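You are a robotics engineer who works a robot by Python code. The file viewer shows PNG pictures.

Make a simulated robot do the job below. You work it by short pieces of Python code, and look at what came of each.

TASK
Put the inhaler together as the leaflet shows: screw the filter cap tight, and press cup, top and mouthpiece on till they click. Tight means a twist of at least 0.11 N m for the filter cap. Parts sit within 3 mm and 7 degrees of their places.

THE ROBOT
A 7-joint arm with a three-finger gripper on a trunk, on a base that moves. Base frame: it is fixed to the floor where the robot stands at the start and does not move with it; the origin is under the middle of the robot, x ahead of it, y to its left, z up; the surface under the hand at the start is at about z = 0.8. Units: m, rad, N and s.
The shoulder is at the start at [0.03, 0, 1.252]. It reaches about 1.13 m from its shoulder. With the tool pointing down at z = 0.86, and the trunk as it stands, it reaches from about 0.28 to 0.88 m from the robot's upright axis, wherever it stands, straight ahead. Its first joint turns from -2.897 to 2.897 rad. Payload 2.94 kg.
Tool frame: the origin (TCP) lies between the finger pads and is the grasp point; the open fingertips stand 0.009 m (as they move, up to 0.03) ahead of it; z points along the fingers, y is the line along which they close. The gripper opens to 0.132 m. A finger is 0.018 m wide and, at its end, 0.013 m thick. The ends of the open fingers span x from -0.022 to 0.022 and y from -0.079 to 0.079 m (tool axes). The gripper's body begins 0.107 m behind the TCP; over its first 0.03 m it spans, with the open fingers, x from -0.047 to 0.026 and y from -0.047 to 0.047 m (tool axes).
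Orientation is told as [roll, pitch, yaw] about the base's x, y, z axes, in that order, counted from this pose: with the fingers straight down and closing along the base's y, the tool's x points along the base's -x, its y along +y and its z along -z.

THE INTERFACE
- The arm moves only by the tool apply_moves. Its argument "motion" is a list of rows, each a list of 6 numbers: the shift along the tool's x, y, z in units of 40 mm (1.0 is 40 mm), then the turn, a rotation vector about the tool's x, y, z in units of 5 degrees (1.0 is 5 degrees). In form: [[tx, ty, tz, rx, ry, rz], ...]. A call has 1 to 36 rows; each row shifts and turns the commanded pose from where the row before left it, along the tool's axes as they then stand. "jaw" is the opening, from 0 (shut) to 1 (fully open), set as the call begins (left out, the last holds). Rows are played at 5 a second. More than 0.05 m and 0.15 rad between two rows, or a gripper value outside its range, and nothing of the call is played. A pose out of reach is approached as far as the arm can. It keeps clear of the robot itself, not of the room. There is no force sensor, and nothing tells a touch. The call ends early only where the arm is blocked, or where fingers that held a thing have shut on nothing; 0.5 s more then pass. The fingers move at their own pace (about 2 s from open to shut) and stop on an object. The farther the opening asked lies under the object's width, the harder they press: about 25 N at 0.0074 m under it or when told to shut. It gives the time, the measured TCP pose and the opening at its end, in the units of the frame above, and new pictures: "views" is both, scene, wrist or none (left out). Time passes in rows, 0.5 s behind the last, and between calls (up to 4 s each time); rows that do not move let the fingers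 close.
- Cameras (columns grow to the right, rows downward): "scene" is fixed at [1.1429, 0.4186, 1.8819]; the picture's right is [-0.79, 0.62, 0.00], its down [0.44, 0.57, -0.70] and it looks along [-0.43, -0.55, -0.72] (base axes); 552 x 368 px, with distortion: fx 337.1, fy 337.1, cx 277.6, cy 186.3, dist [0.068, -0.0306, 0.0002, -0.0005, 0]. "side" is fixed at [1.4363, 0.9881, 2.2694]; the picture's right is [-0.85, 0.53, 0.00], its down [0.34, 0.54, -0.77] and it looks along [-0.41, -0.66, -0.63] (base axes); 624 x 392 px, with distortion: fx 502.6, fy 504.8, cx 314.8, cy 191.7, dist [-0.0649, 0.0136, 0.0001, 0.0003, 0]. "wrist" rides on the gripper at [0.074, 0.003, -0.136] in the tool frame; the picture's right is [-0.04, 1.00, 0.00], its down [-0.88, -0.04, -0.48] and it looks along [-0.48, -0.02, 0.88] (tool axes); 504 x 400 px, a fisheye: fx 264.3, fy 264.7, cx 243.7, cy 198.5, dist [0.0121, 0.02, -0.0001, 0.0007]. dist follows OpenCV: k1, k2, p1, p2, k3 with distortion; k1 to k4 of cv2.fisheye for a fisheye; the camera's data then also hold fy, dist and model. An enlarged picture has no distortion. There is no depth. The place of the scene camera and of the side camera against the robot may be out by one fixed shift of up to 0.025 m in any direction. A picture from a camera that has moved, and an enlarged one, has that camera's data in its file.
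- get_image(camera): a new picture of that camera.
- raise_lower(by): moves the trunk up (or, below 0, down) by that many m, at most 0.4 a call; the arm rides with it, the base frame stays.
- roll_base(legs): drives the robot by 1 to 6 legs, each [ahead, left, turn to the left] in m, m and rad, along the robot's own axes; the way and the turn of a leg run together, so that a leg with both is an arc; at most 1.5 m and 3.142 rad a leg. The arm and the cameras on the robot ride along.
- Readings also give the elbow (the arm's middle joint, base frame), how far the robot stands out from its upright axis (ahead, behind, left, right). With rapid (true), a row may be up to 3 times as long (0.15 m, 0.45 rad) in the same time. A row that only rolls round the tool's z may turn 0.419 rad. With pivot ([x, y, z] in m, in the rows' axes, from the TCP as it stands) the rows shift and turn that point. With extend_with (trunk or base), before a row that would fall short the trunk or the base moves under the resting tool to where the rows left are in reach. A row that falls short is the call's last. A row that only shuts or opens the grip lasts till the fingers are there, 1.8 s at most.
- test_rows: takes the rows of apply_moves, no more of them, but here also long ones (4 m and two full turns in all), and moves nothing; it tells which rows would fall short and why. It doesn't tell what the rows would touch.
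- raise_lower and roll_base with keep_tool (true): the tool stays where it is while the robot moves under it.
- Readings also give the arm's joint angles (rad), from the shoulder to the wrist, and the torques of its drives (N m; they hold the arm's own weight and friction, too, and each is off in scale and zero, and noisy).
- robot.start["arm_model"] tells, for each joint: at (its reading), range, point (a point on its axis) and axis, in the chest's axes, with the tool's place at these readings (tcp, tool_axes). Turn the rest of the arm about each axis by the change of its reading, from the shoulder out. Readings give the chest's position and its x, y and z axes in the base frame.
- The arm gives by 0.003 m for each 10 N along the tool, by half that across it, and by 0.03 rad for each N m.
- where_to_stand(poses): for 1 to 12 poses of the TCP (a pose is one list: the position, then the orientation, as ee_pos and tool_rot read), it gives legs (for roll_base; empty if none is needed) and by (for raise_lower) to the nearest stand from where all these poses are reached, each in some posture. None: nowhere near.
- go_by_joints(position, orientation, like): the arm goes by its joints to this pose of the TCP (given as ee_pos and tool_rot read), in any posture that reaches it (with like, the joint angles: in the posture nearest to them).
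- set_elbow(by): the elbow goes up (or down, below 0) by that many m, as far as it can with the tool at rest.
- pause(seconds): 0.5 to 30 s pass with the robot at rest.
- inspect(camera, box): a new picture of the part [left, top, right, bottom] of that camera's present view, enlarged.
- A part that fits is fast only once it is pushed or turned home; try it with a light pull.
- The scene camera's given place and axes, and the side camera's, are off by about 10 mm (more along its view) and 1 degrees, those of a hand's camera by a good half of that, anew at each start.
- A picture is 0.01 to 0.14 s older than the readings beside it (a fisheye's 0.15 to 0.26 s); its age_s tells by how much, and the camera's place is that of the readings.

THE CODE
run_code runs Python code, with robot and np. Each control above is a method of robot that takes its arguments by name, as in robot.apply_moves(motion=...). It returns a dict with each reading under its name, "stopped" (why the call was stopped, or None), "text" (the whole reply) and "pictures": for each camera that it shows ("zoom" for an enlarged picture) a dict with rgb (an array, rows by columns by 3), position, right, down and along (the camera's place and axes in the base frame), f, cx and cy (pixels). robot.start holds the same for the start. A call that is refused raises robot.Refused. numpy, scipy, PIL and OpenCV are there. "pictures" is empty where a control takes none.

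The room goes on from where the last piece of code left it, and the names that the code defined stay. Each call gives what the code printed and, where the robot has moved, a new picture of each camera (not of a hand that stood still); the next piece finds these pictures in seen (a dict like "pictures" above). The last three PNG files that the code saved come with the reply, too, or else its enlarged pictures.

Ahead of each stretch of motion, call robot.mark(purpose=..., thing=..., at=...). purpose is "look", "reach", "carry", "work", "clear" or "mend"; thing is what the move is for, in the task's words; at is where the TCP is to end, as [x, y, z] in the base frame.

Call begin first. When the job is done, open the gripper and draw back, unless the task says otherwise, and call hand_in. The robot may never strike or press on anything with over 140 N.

Request:
begin()

```text
The code runs in /workdir/runs/start0.
time_s: 0.0
ee_pos: [0.3307, -0.3725, 1.1134]
tool_rot: [0.001, 0.003, 0.0]
finger_gap: 0.132
joint angles: [0.894, 0.005, 0.543, 1.805, 0.002, 0.787, -0.894]
joint torques: [0.76, -21.58, -19.56, -11.7, -0.11, 0.11, -0.11]
elbow: [0.1273, -0.1192, 1.6443]
trunk travel left (down, up): [-0.316, 0.224]
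robot x, y, heading: [0.0038, 0.0024, -0.003]
stands out: [0.396, 0.27, 0.271, 0.461]
chest position: [0.0038, -0.0017, 1.251]
chest axes: [[1.0, 0.0, -0.0025], [0.0, 1.0, 0.0016], [0.0025, -0.0016, 1.0]]
at 0 s; pictures: scene, wrist, side
```

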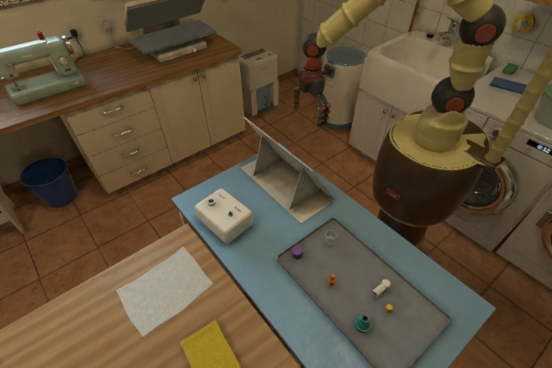

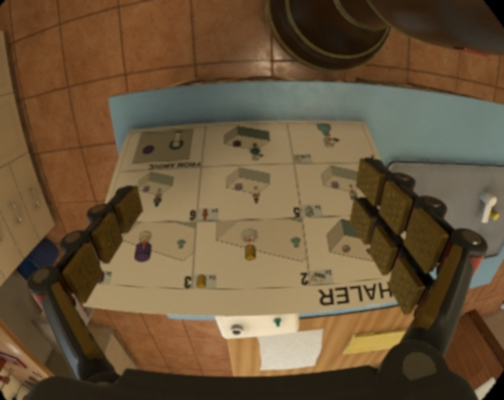

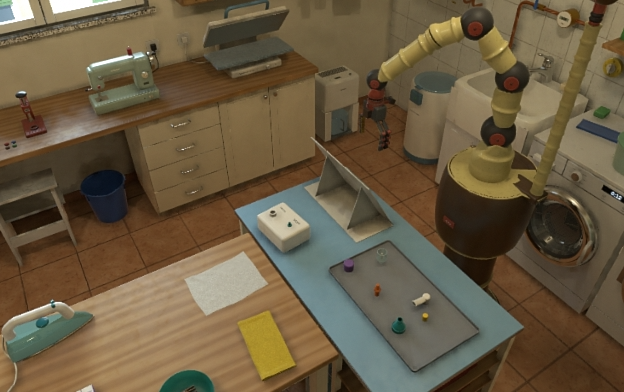

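```python
import numpy as np, cv2
from PIL import Image
print(robot.start.keys())
print(robot.start['arm_model'])
def sv(a,n): Image.fromarray(np.asarray(a).astype(np.uint8)).save(n)
r=robot.inspect(camera='wrist',box=[90,110,410,320])
print(r['text']); z=r['pictures']['zoom']; print({k:v for k,v in z.items() if k!='rgb'}, z['rgb'].shape)
sv(z['rgb'][::-1,::-1],'a.png')
r=robot.inspect(camera='scene',box=[270,210,460,368]);sv(r['pictures']['zoom']['rgb'],'b.png')
r=robot.inspect(camera='side',box=[320,230,490,380]);sv(r['pictures']['zoom']['rgb'],'c.png')
```

```text
dict_keys(['stopped', 'text', 'time_s', 'ee_pos', 'tool_rot', 'finger_gap', 'joint angles', 'joint torques', 'elbow', 'trunk travel left (down, up)', 'robot x, y, heading', 'stands out', 'chest position', 'chest axes', 'pictures', 'arm_model'])
{'at': [0.89326, 0.00593, 0.5435, 1.80415, 0.00105, 0.78662, -0.89413], 'range': [[-2.86234, 2.86234], [-1.46608, 2.05949], [-0.45379, 1.65806], [0.03491, 2.56563], [-2.86234, 2.86234], [-2.00713, 2.00713], [-3.00197, 3.00197]], 'point': [[0.0273, 0.0017, -0.1769], [0.0268, 0.002, 0.0011], [0.0271, 0.0013, 0.2247], [0.122, -0.117, 0.3942], [0.1993, -0.2129, 0.3308], [0.3246, -0.3683, 0.1334], [0.3249, -0.3685, 0.0634]], 'axis': [[0.0025, -0.0016, -1.0], [0.7791, 0.6269, 0.001], [0.7791, 0.6269, 0.001], [0.7791, 0.6269, 0.001], [0.4463, -0.5535, -0.7032], [0.7796, 0.6263, 0.0018], [0.0041, -0.0023, -1.0]], 'slides': [False, False, False, False, False, False, False], 'tcp': [0.3257, -0.3689, -0.1346], 'tool_axes': [[-1.0, 0.0, -0.0041], [0.0, 1.0, -0.0023], [0.0041, -0.0023, -1.0]]}
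1.28 times; it has an f, cx and cy of its own
{'position': array([ 0.2567, -0.3698,  1.2477]), 'right': array([4.320e-02, 9.991e-01, 7.000e-04]), 'down': array([ 0.8795, -0.0383,  0.4745]), 'along': array([ 0.4741, -0.0198, -0.8803]), 'f': 339.3, 'cx': 239.0, 'cy': 222.9, 'age_s': 0.173} (504, 504, 3)
at 0 s; pictures: a.png, b.png, c.png
```

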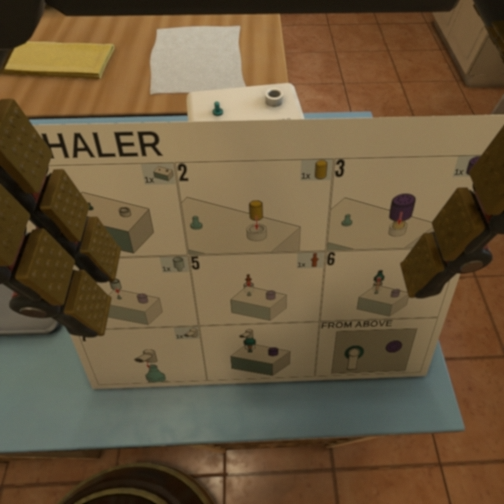

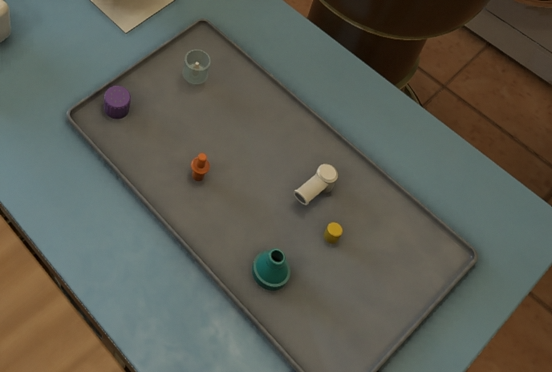

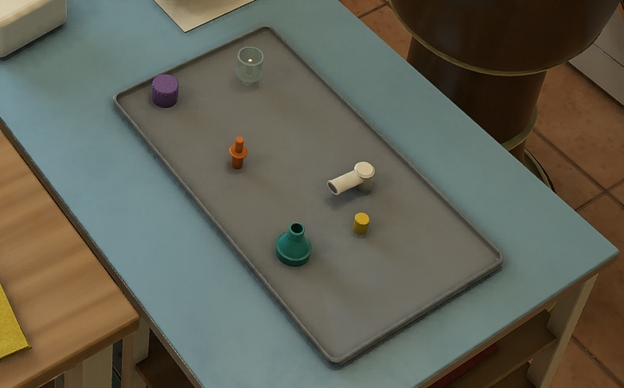

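```python
def zoom(cam,box):
    return robot.inspect(camera=cam,box=[int(b) for b in box])['pictures']['zoom']
boxes=[[300,205,400,305],[200,200,310,310],[95,200,205,310],[285,145,385,245],[200,145,300,245],[110,145,210,245],[280,100,370,190],[200,100,290,190],[120,100,210,190]]
ims=[zoom('wrist',b)['rgb'][::-1,::-1] for b in boxes]
print([i.shape for i in ims])
for k in range(3): sv(np.hstack(ims[3*k:3*k+3]),f'l{k}.png')
```

```text
[(504, 504, 3), (504, 504, 3), (504, 504, 3), (504, 504, 3), (504, 504, 3), (504, 504, 3), (504, 504, 3), (504, 504, 3), (504, 504, 3)]
at 0 s; pictures: l0.png, l1.png, l2.png
```

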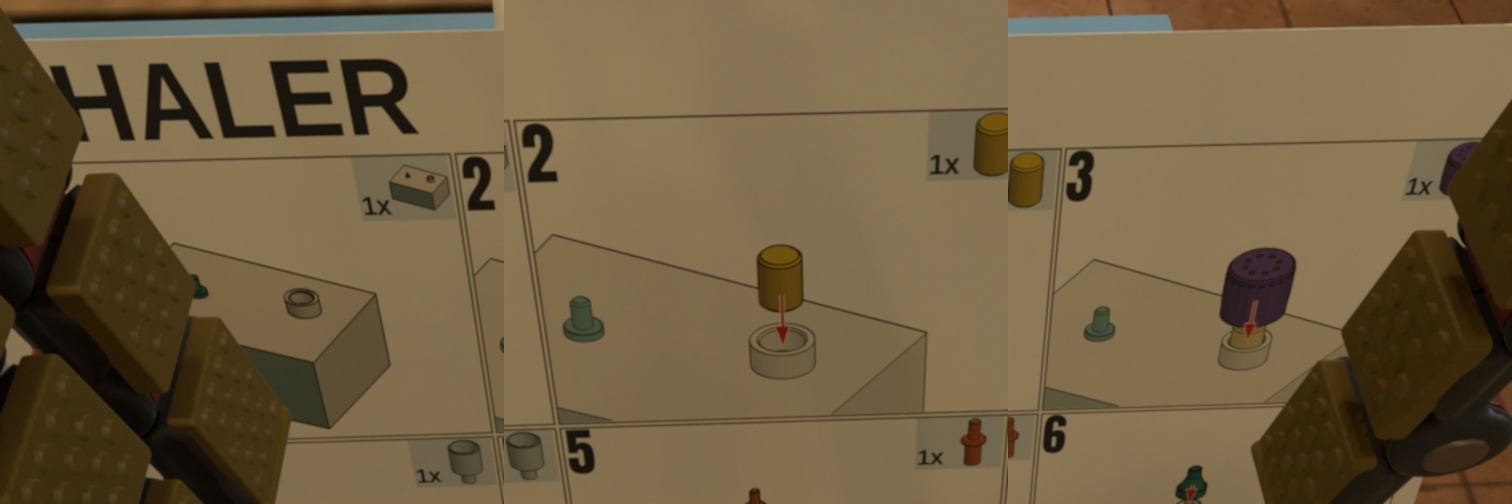

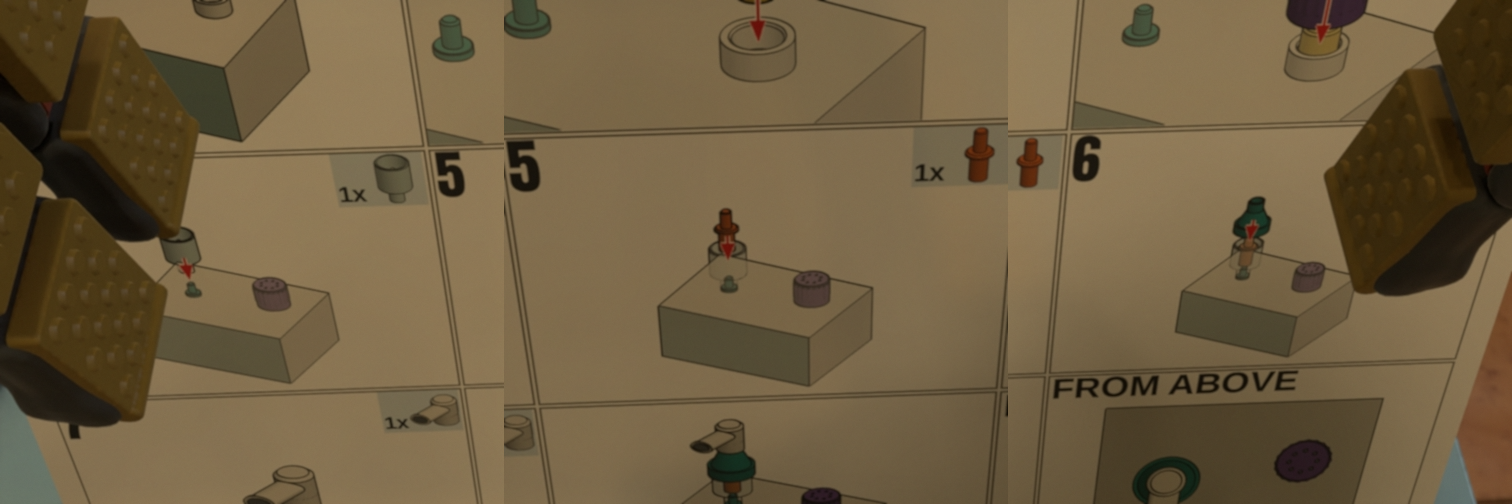

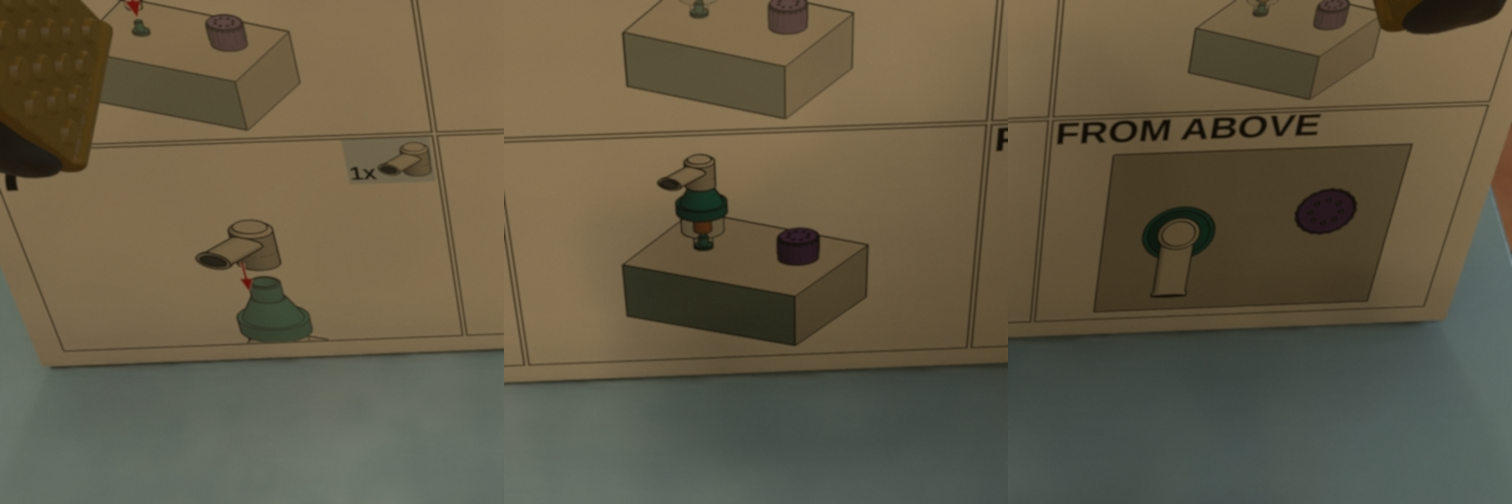

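```python
def zc(cam,u,v,h):
    return zoom(cam,[u-h,v-h,u+h,v+h])
ims=[zc('wrist',*b)['rgb'][::-1,::-1] for b in [(250,143,28),(163,146,36),(328,135,22),(253,188,24),(157,190,24),(345,185,26),(207,212,14),(312,210,14),(303,156,14)]]
for k in range(3): sv(np.clip(np.hstack(ims[3*k:3*k+3])*1.7,0,255),f'l{k}.png')
```

```text
at 0 s; pictures: l0.png, l1.png, l2.png
```

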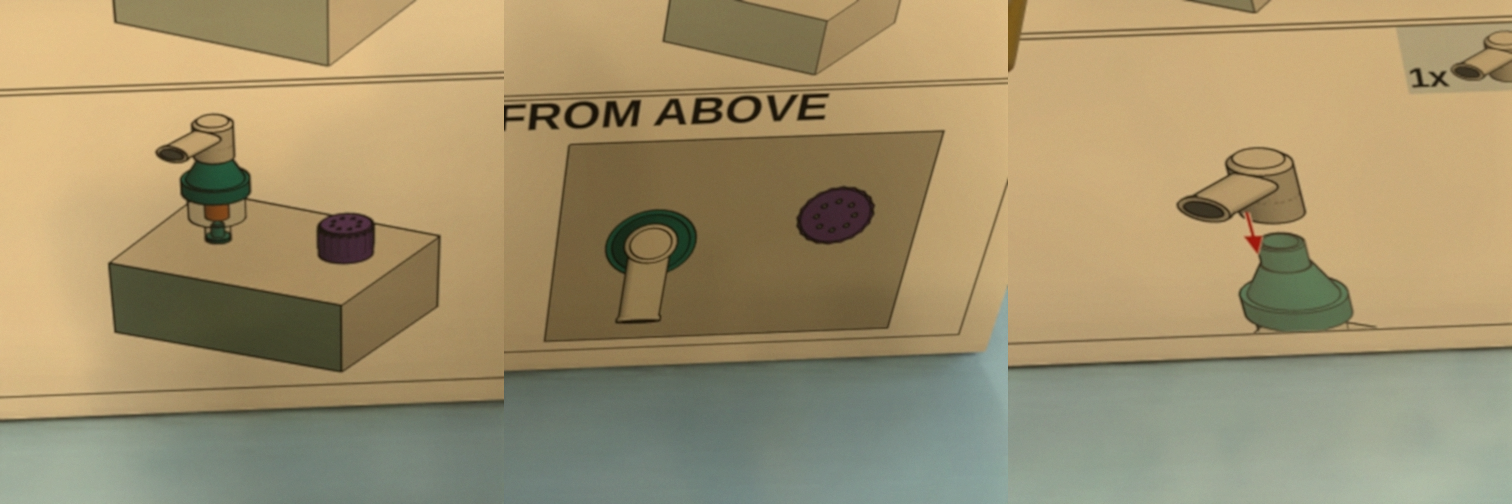

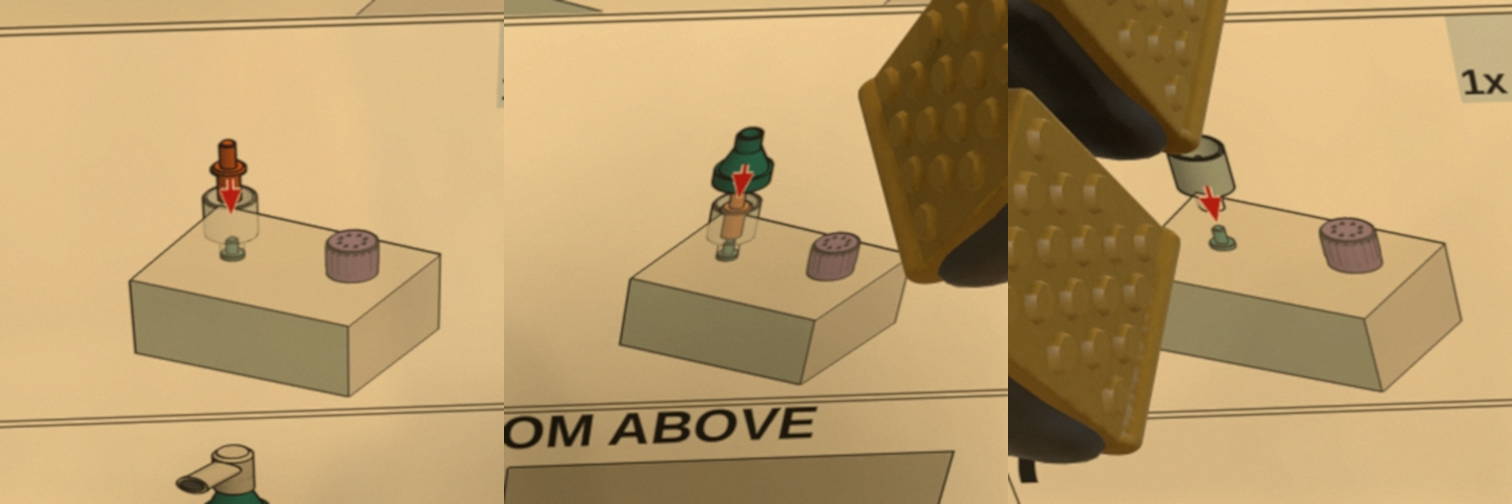

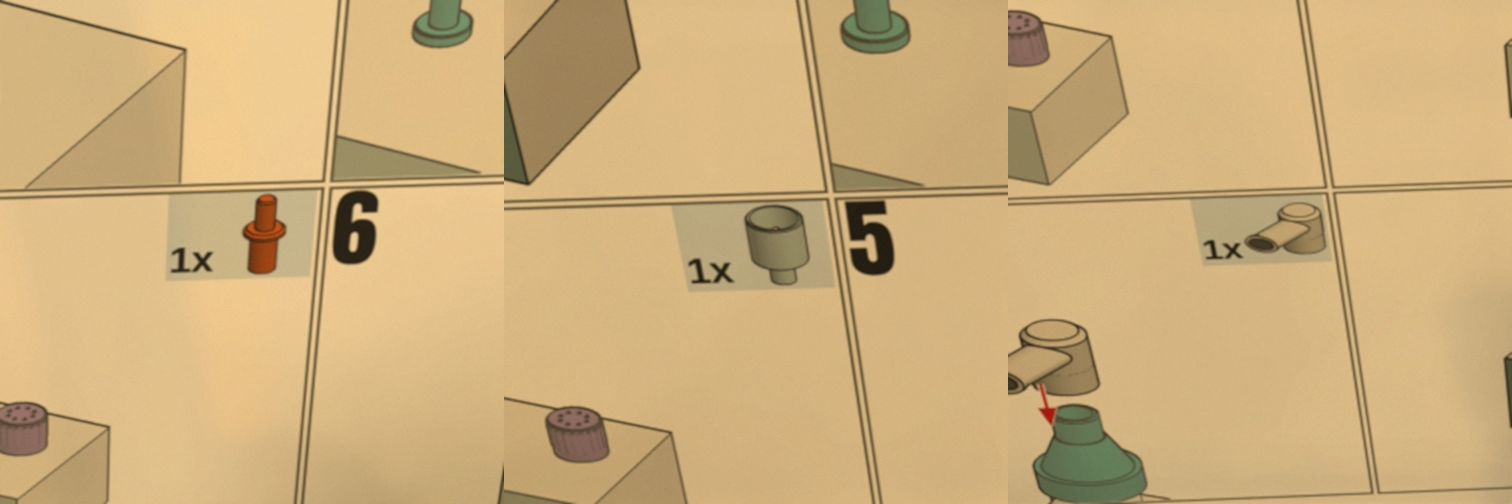

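```python
P0={'scene':dict(cap=(297,252),cup=(331,238),baf=(332,280),mouth=(382,287),filt=(389,307),top=(362,323)),
'side':dict(cap=(348,266),cup=(381,256),baf=(377,290),mouth=(421,300),filt=(425,317),top=(398,326))}
Z={}
for cam in P0:
    row=[]
    for n,(u,v) in P0[cam].items():
        z=zoom(cam,[u-24,v-16,u+24,v+16]); Z[cam,n]=z; row.append(z['rgb'])
    print(z['rgb'].shape,z['f'],z['cx'],z['cy'])
    sv(np.vstack([np.hstack(row[:3]),np.hstack(row[3:])]),cam+'.png')
a=zoom('scene',[179,185,269,245]);b=zoom('side',[238,198,328,256]);Z['scene','box']=a;Z['side','box']=b
sv(np.hstack([cv2.resize(a['rgb'],None,fx=1.5,fy=1.5,interpolation=cv2.INTER_CUBIC)[:552],cv2.resize(b['rgb'],None,fx=1.5,fy=1.5,interpolation=cv2.INTER_CUBIC)[:552]]),'box.png')
print(a['rgb'].shape,b['rgb'].shape)
```

```text
(372, 552, 3) 3924.2 -693.8 -1383.4
(388, 624, 3) 5979.2 -685.1 -1407.3
(372, 552, 3) (388, 624, 3)
at 0 s; pictures: scene.png, side.png, box.png
```

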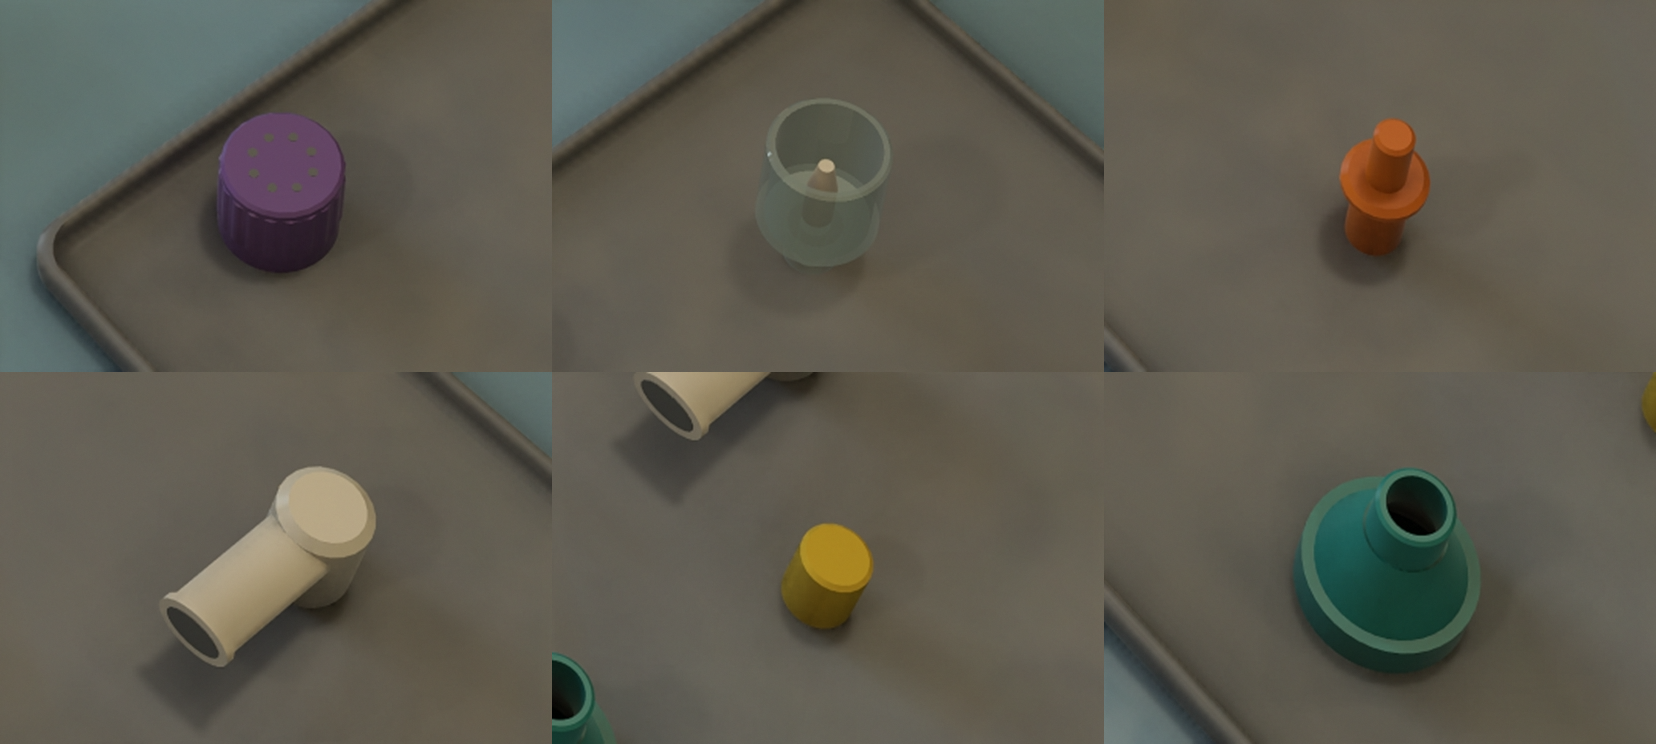

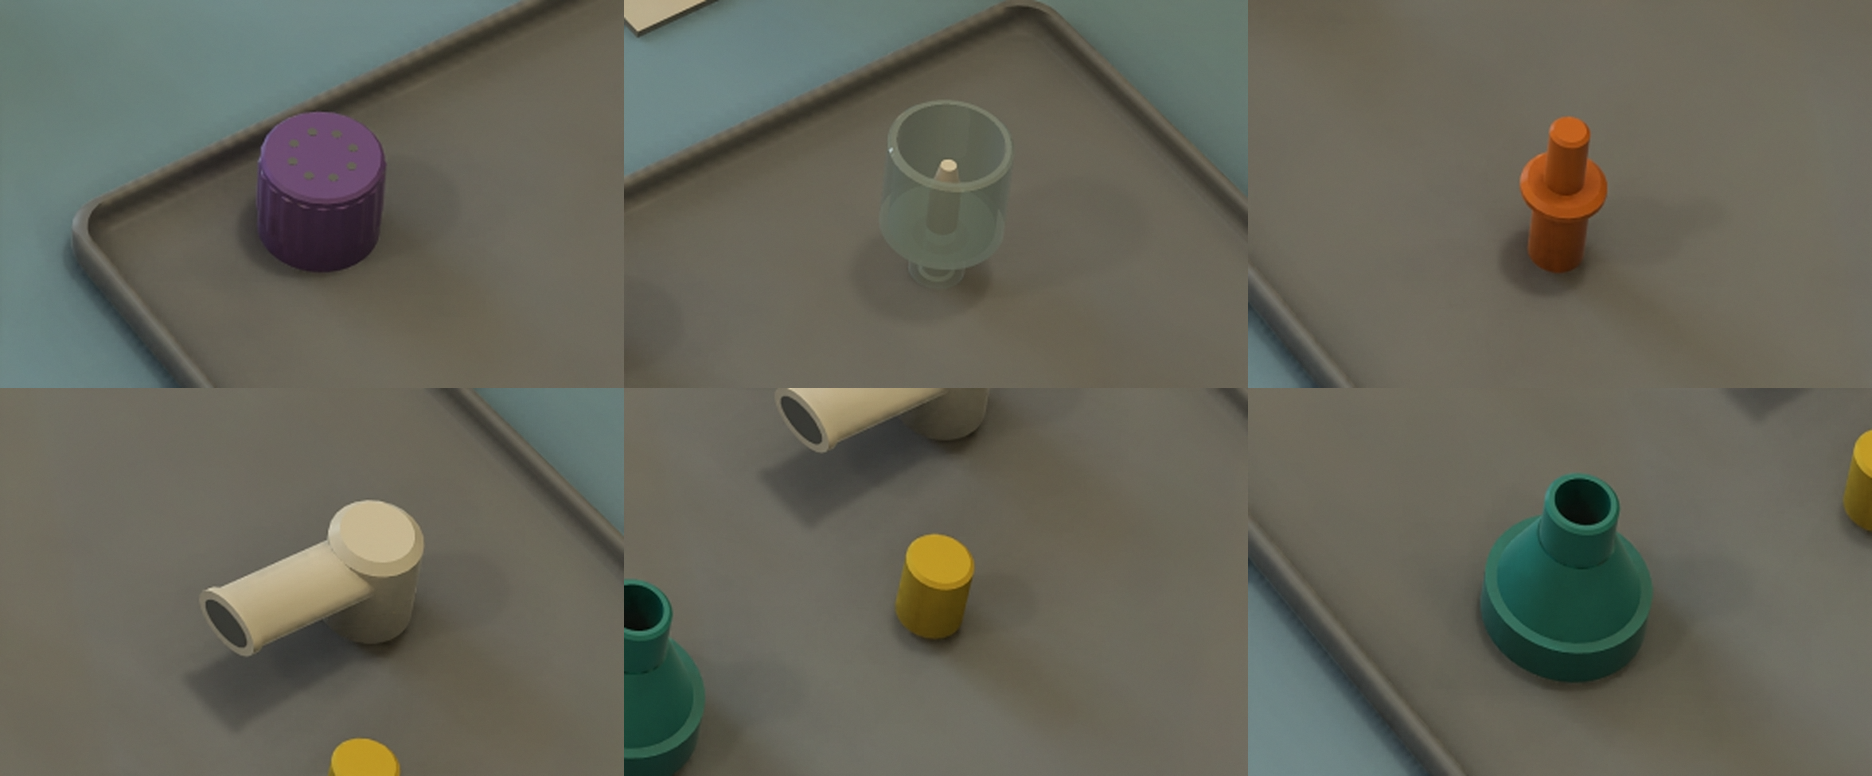

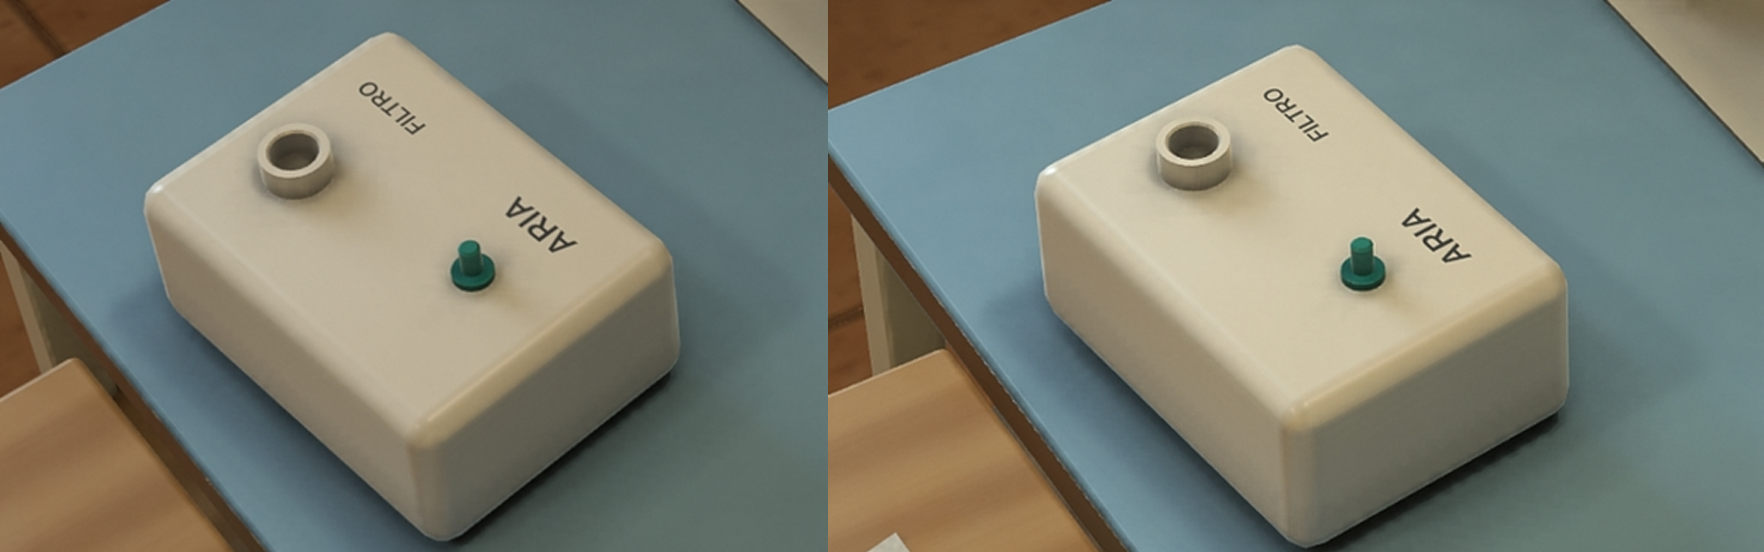

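```python
S0=robot.start
for c,p in S0['pictures'].items(): print(c,{k:v for k,v in p.items() if k!='rgb'})
W0={}
W0['box']=zc('wrist',257,325,45);W0['tray']=zc('wrist',460,200,43);W0['full']=robot.get_image(camera='wrist')['pictures']['wrist']
W0['fl']=zc('wrist',95,255,80);W0['fr']=zc('wrist',415,240,85)
sv(np.vstack([np.hstack([W0['box']['rgb'],W0['tray']['rgb']]),np.hstack([W0['fl']['rgb'],W0['fr']['rgb']])]),'a.png')
Z['scene','g0']=zoom('scene',[245,45,385,138]);Z['side','g0']=zoom('side',[310,68,450,156])
sv(cv2.resize(np.hstack([Z['scene','g0']['rgb'],Z['side','g0']['rgb'][:372]]),None,fx=1.6,fy=1.6,interpolation=cv2.INTER_CUBIC),'b.png')
```

```text
scene {'position': array([1.1429, 0.4186, 1.8819]), 'right': array([-0.7876,  0.6162,  0.    ]), 'down': array([ 0.4425,  0.5655, -0.696 ]), 'along': array([-0.4289, -0.5481, -0.718 ]), 'f': 337.1, 'cx': 277.6, 'cy': 186.3, 'fy': 337.1, 'dist': array([ 0.068 , -0.0306,  0.0002, -0.0005,  0.    ]), 'model': 'radial', 'age_s': 0.025}
wrist {'position': array([ 0.2567, -0.3698,  1.2477]), 'right': array([4.320e-02, 9.991e-01, 7.000e-04]), 'down': array([ 0.8795, -0.0383,  0.4745]), 'along': array([ 0.4741, -0.0198, -0.8803]), 'f': 264.3, 'cx': 243.7, 'cy': 198.5, 'fy': 264.7, 'dist': array([ 0.0121,  0.02  , -0.0001,  0.0007]), 'model': 'fisheye', 'age_s': 0.173}
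side {'position': array([1.4363, 0.9881, 2.2694]), 'right': array([-0.8488,  0.5287,  0.    ]), 'down': array([ 0.3356,  0.5387, -0.7728]), 'along': array([-0.4086, -0.6559, -0.6347]), 'f': 502.6, 'cx': 314.8, 'cy': 191.7, 'fy': 504.8, 'dist': array([-0.0649,  0.0136,  0.0001,  0.0003,  0.    ]), 'model': 'radial', 'age_s': 0.024}
at 0 s; pictures: a.png, b.png
```

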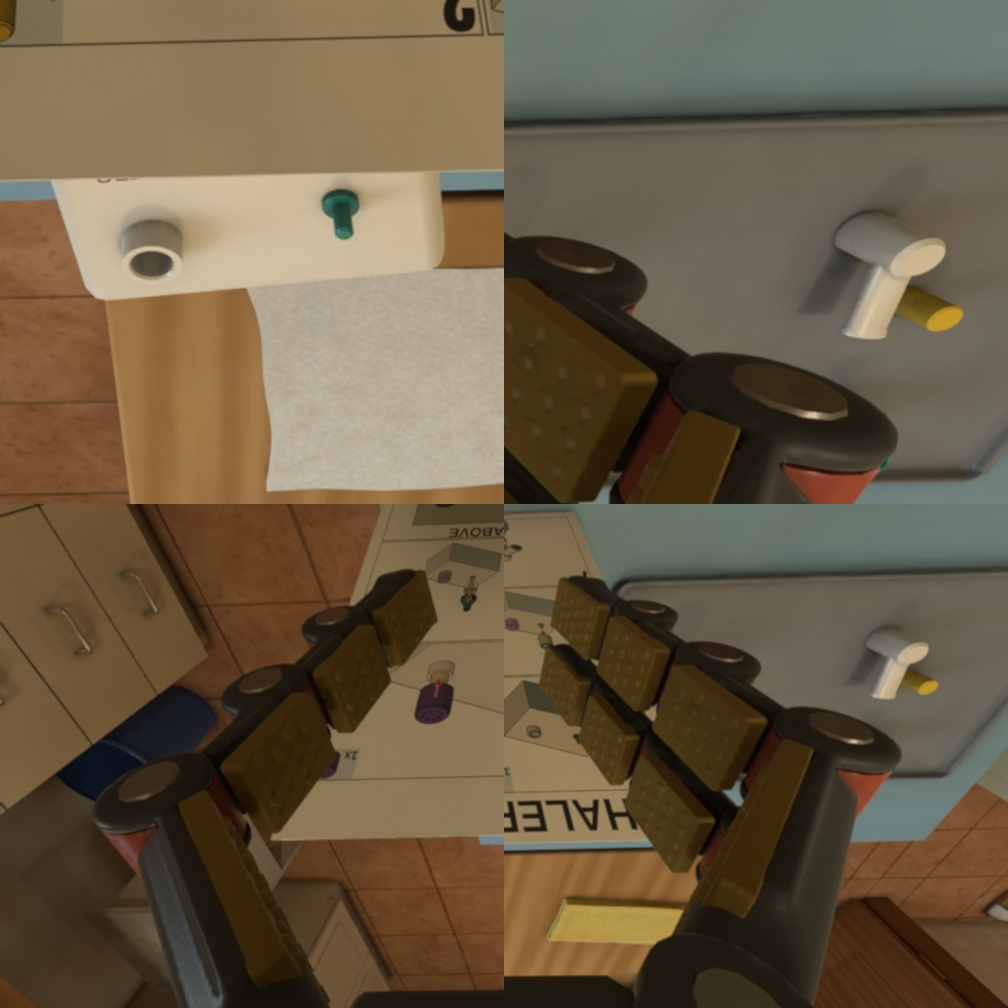

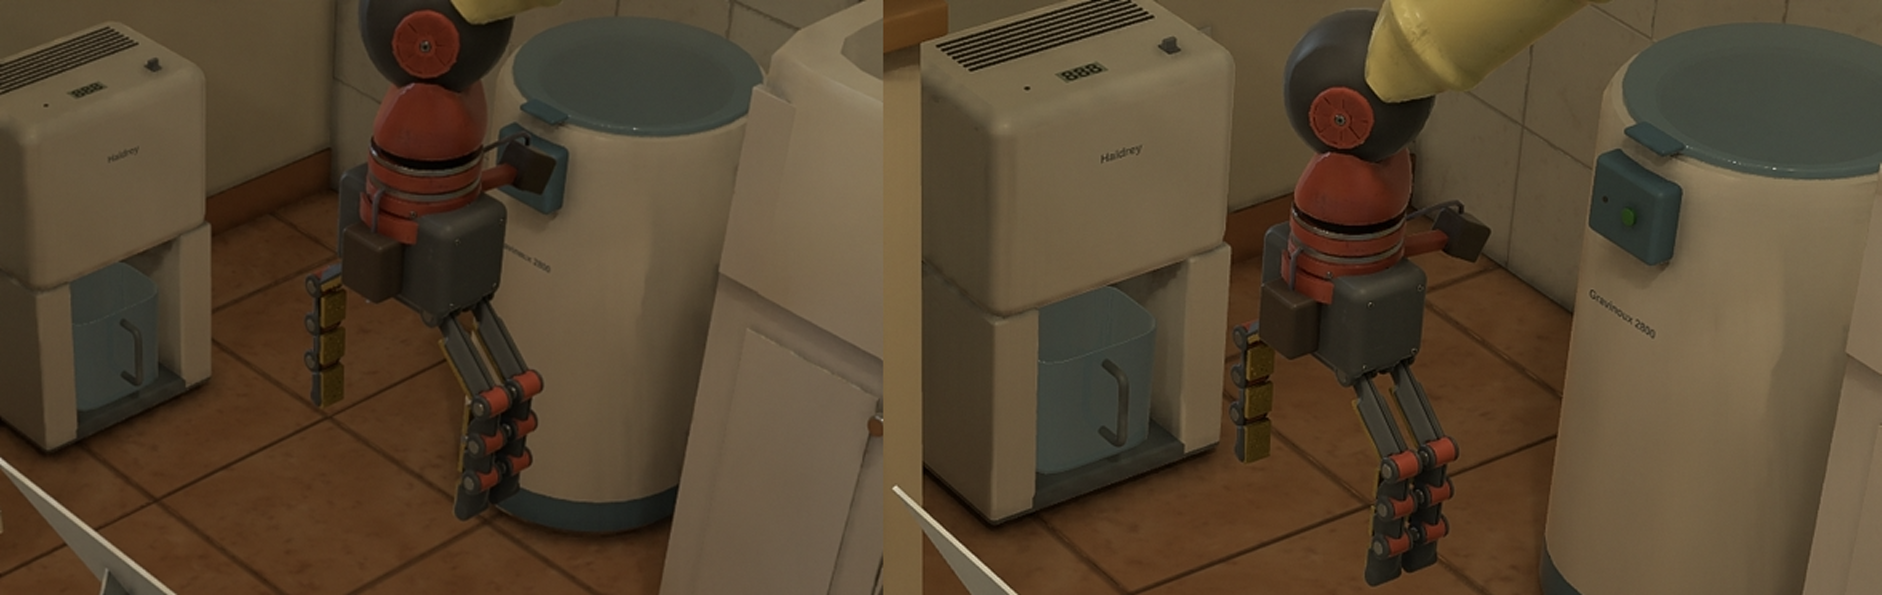

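```python
from scipy.spatial.transform import Rotation as Rot
from scipy.optimize import least_squares
np.set_printoptions(precision=4,suppress=True,linewidth=160)
def Rc(p):
    M=np.array([p['right'],p['down'],p['along']]).T
    U,_,V=np.linalg.svd(M);return U@V
def ray(p,u,v):
    d=Rc(p)@np.array([(u-p['cx'])/p['f'],(v-p['cy'])/p['f'],1]);return np.array(p['position']),d/np.linalg.norm(d)
def tri(rs):
    A=sum(np.eye(3)-np.outer(d,d) for o,d in rs);b=sum((np.eye(3)-np.outer(d,d))@o for o,d in rs)
    X=np.linalg.solve(A,b);return X,[np.linalg.norm(np.cross(X-o,d)) for o,d in rs]
def onz(r,z): o,d=r;return o+d*(z-o[2])/d[2]
pts={'cap':((282,162),(322,155)),'cup':((828-552,149),(950-624,145)),'baf':((1394-1104,135),(1569-1248,130)),'mouth':((327,508-372),(377,534-388)),'filt':((836-552,555-372),(940-624,559-388)),'top':((1417-1104,505-372),(1582-1248,501-388))}
for n,(a,b) in pts.items():
    ra,rb=ray(Z['scene',n],*a),ray(Z['side',n],*b);print(n,tri([ra,rb]),onz(ra,.83),onz(rb,.83))
for n,a,b,c in [('sock',(295/1.5,149/1.5),((1194-828)/1.5,139/1.5),(152,262)),('spig',(469/1.5,246/1.5),((1361-828)/1.5,243/1.5),(345,233))]:
    print(n,tri([ray(Z['scene','box'],*a),ray(Z['side','box'],*b),ray(W0['box'],*c)]))
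for n,c in [('mouth',(923-504,257)),('filt',(945-504,318))]:
    print(n,tri([ray(Z['scene',n],*pts[n][0]),ray(Z['side',n],*pts[n][1]),ray(W0['tray'],*c)]))
for k in ['box','tray']: print({a:b for a,b in W0[k].items() if a!='rgb'})
print({a:b for a,b in Z['scene','box'].items() if a!='rgb'})
print({k:v for k,v in S0.items() if k in('ee_pos','tool_rot')})
r=robot.get_image(camera='wrist');print(r.keys(),r['text'])
Z['scene','leaf']=zoom('scene',[165,105,360,235]);Z['side','leaf']=zoom('side',[225,125,425,250])
sv(cv2.resize(np.hstack([Z['scene','leaf']['rgb'],Z['side','leaf']['rgb'][:372]]),None,fx=1.6,fy=1.6,interpolation=cv2.INTER_CUBIC),'b.png')
```

```text
cap (array([ 0.6181, -0.1014,  0.7843]), [np.float64(0.017593621320633936), np.float64(0.01759362132063381)]) [ 0.6571 -0.0838  0.83  ] [ 0.6256 -0.0648  0.83  ]
cup (array([ 0.4586, -0.0845,  0.7688]), [np.float64(0.015532821325536546), np.float64(0.015532821325536425)]) [ 0.5129 -0.0572  0.83  ] [ 0.4812 -0.0421  0.83  ]
baf (array([0.5985, 0.0641, 0.804 ]), [np.float64(0.015049081787446067), np.float64(0.015049081787446137)]) [0.6273 0.0703 0.83  ] [0.5971 0.0814 0.83  ]
mouth (array([0.4533, 0.186 , 0.7687]), [np.float64(0.01206320512070752), np.float64(0.01206320512070763)]) [0.5044 0.1983 0.83  ] [0.4797 0.2175 0.83  ]
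filt (array([0.5163, 0.2506, 0.7704]), [np.float64(0.012169433171111282), np.float64(0.012169433171111299)]) [0.5628 0.2582 0.83  ] [0.5393 0.2794 0.83  ]
top (array([0.6299, 0.235 , 0.8113]), [np.float64(0.013153419083713477), np.float64(0.013153419083713635)]) [0.6527 0.2358 0.83  ] [0.626  0.2455 0.83  ]
sock (array([ 0.7905, -0.4103,  0.9053]), [np.float64(0.022732608809018603), np.float64(0.020167932414640766), np.float64(0.003948413088028475)])
spig (array([ 0.7644, -0.3173,  0.9097]), [np.float64(0.021877738616539532), np.float64(0.019172319851659448), np.float64(0.003611063278032987)])
mouth (array([0.5035, 0.2158, 0.8493]), [np.float64(0.017987922731586545), np.float64(0.016303957185574217), np.float64(0.003463948187931887)])
filt (array([0.5562, 0.2723, 0.8392]), [np.float64(0.016768014479130393), np.float64(0.016073406264129758), np.float64(0.0030298690521194864)])
{'position': array([ 0.2567, -0.3698,  1.2477]), 'right': array([0.0432, 0.9991, 0.0007]), 'down': array([ 0.8795, -0.0383,  0.4745]), 'along': array([ 0.4741, -0.0198, -0.8803]), 'f': 1134.6, 'cx': 183.6, 'cy': -360.8, 'age_s': 0.173}
{'position': array([ 0.2567, -0.3698,  1.2477]), 'right': array([0.0432, 0.9991, 0.0007]), 'down': array([ 0.8795, -0.0383,  0.4745]), 'along': array([ 0.4741, -0.0198, -0.8803]), 'f': 753.1, 'cx': -572.7, 'cy': 245.3, 'age_s': 0.173}
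{'position': array([1.1429, 0.4186, 1.8819]), 'right': array([-0.7876,  0.6162,  0.    ]), 'down': array([ 0.4425,  0.5655, -0.696 ]), 'along': array([-0.4289, -0.5481, -0.718 ]), 'f': 2080.8, 'cx': 604.9, 'cy': 9.2, 'age_s': 0.025}
{'ee_pos': [0.3307, -0.3725, 1.1134], 'tool_rot': [0.001, 0.003, 0.0]}
dict_keys(['stopped', 'text', 'taken', 'pictures']) taken
at 0 s; pictures: b.png
```

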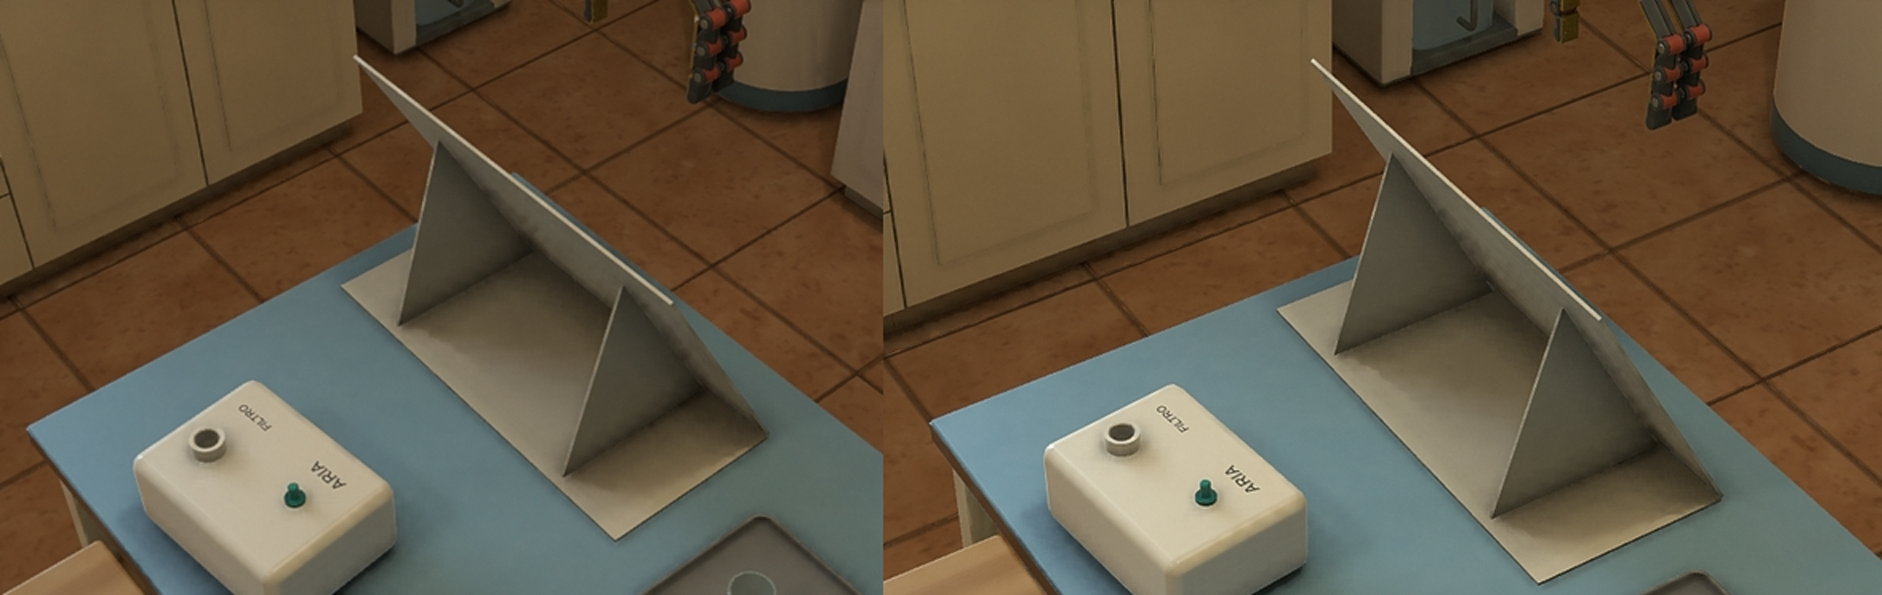

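```python
import time
t0=time.time()
sift=cv2.SIFT_create(contrastThreshold=0.02)
def feats(z):
    g=cv2.cvtColor(z['rgb'],cv2.COLOR_RGB2GRAY)
    k,d=sift.detectAndCompute(g,None)
    if d is None: return np.zeros((0,2)),np.zeros((0,128),np.float32)
    p=np.array([q.pt for q in k])-0.25
    return (p-[z['cx'],z['cy']])/z['f'],d
F={};TILES={}
for cam,(w,h) in dict(scene=(552,368),side=(624,392)).items():
    P=[];D=[];TILES[cam]=[]
    for i in range(4):
        for j in range(4):
            z=zoom(cam,[i*w/4,j*h/4,(i+1)*w/4,(j+1)*h/4]);TILES[cam].append(z);p,d=feats(z);P.append(p);D.append(d)
    F[cam]=(np.vstack(P),np.vstack(D))
print(time.time()-t0,[len(F[c][0]) for c in F])
m=cv2.BFMatcher().knnMatch(F['scene'][1],F['side'][1],k=2)
g=[a for a,b in m if a.distance<0.7*b.distance]
A=F['scene'][0][[a.queryIdx for a in g]];B=F['side'][0][[a.trainIdx for a in g]]
E,mask=cv2.findEssentialMat(A,B,np.eye(3),cv2.RANSAC,0.9999,0.0006)
mask=mask.ravel()>0;print(len(g),mask.sum())
MA,MB=A[mask],B[mask]
_,Rr,tr,_=cv2.recoverPose(E,MA,MB)
Ra,Rb=Rc(S0['pictures']['scene']),Rc(S0['pictures']['side'])
print(np.degrees(Rot.from_matrix(Rr@(Rb.T@Ra).T).as_rotvec()),tr.ravel());t=Rb.T@(S0['pictures']['scene']['position']-S0['pictures']['side']['position']);print(t/np.linalg.norm(t))
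W0['a']=zc('wrist',125,115,35);W0['b']=zc('wrist',375,140,35);W0['c']=zc('wrist',95,300,35);W0['d']=zc('wrist',290,350,42);W0['e']=zc('wrist',375,340,40);W0['f']=zc('wrist',420,300,40)
sv(np.vstack([np.hstack([W0[k]['rgb'] for k in 'abc']),np.hstack([W0[k]['rgb'] for k in 'def'])]),'a.png')
Z['scene','g1']=zoom('scene',[267,70,357,130]);Z['side','g1']=zoom('side',[330,92,426,152])
sv(np.clip(1.6*cv2.resize(np.hstack([Z['scene','g1']['rgb'][:,120:420],Z['side','g1']['rgb'][16:388,170:470]]),None,fx=3,fy=3,interpolation=cv2.INTER_CUBIC),0,255),'b.png')
```

```text
22.46958589553833 [3680, 4627]
392 263
[-0.2415  0.8441  0.8954] [-0.0331 -0.1478  0.9885]
[-0.0696 -0.1413  0.9875]
at 0 s; pictures: a.png, b.png
```

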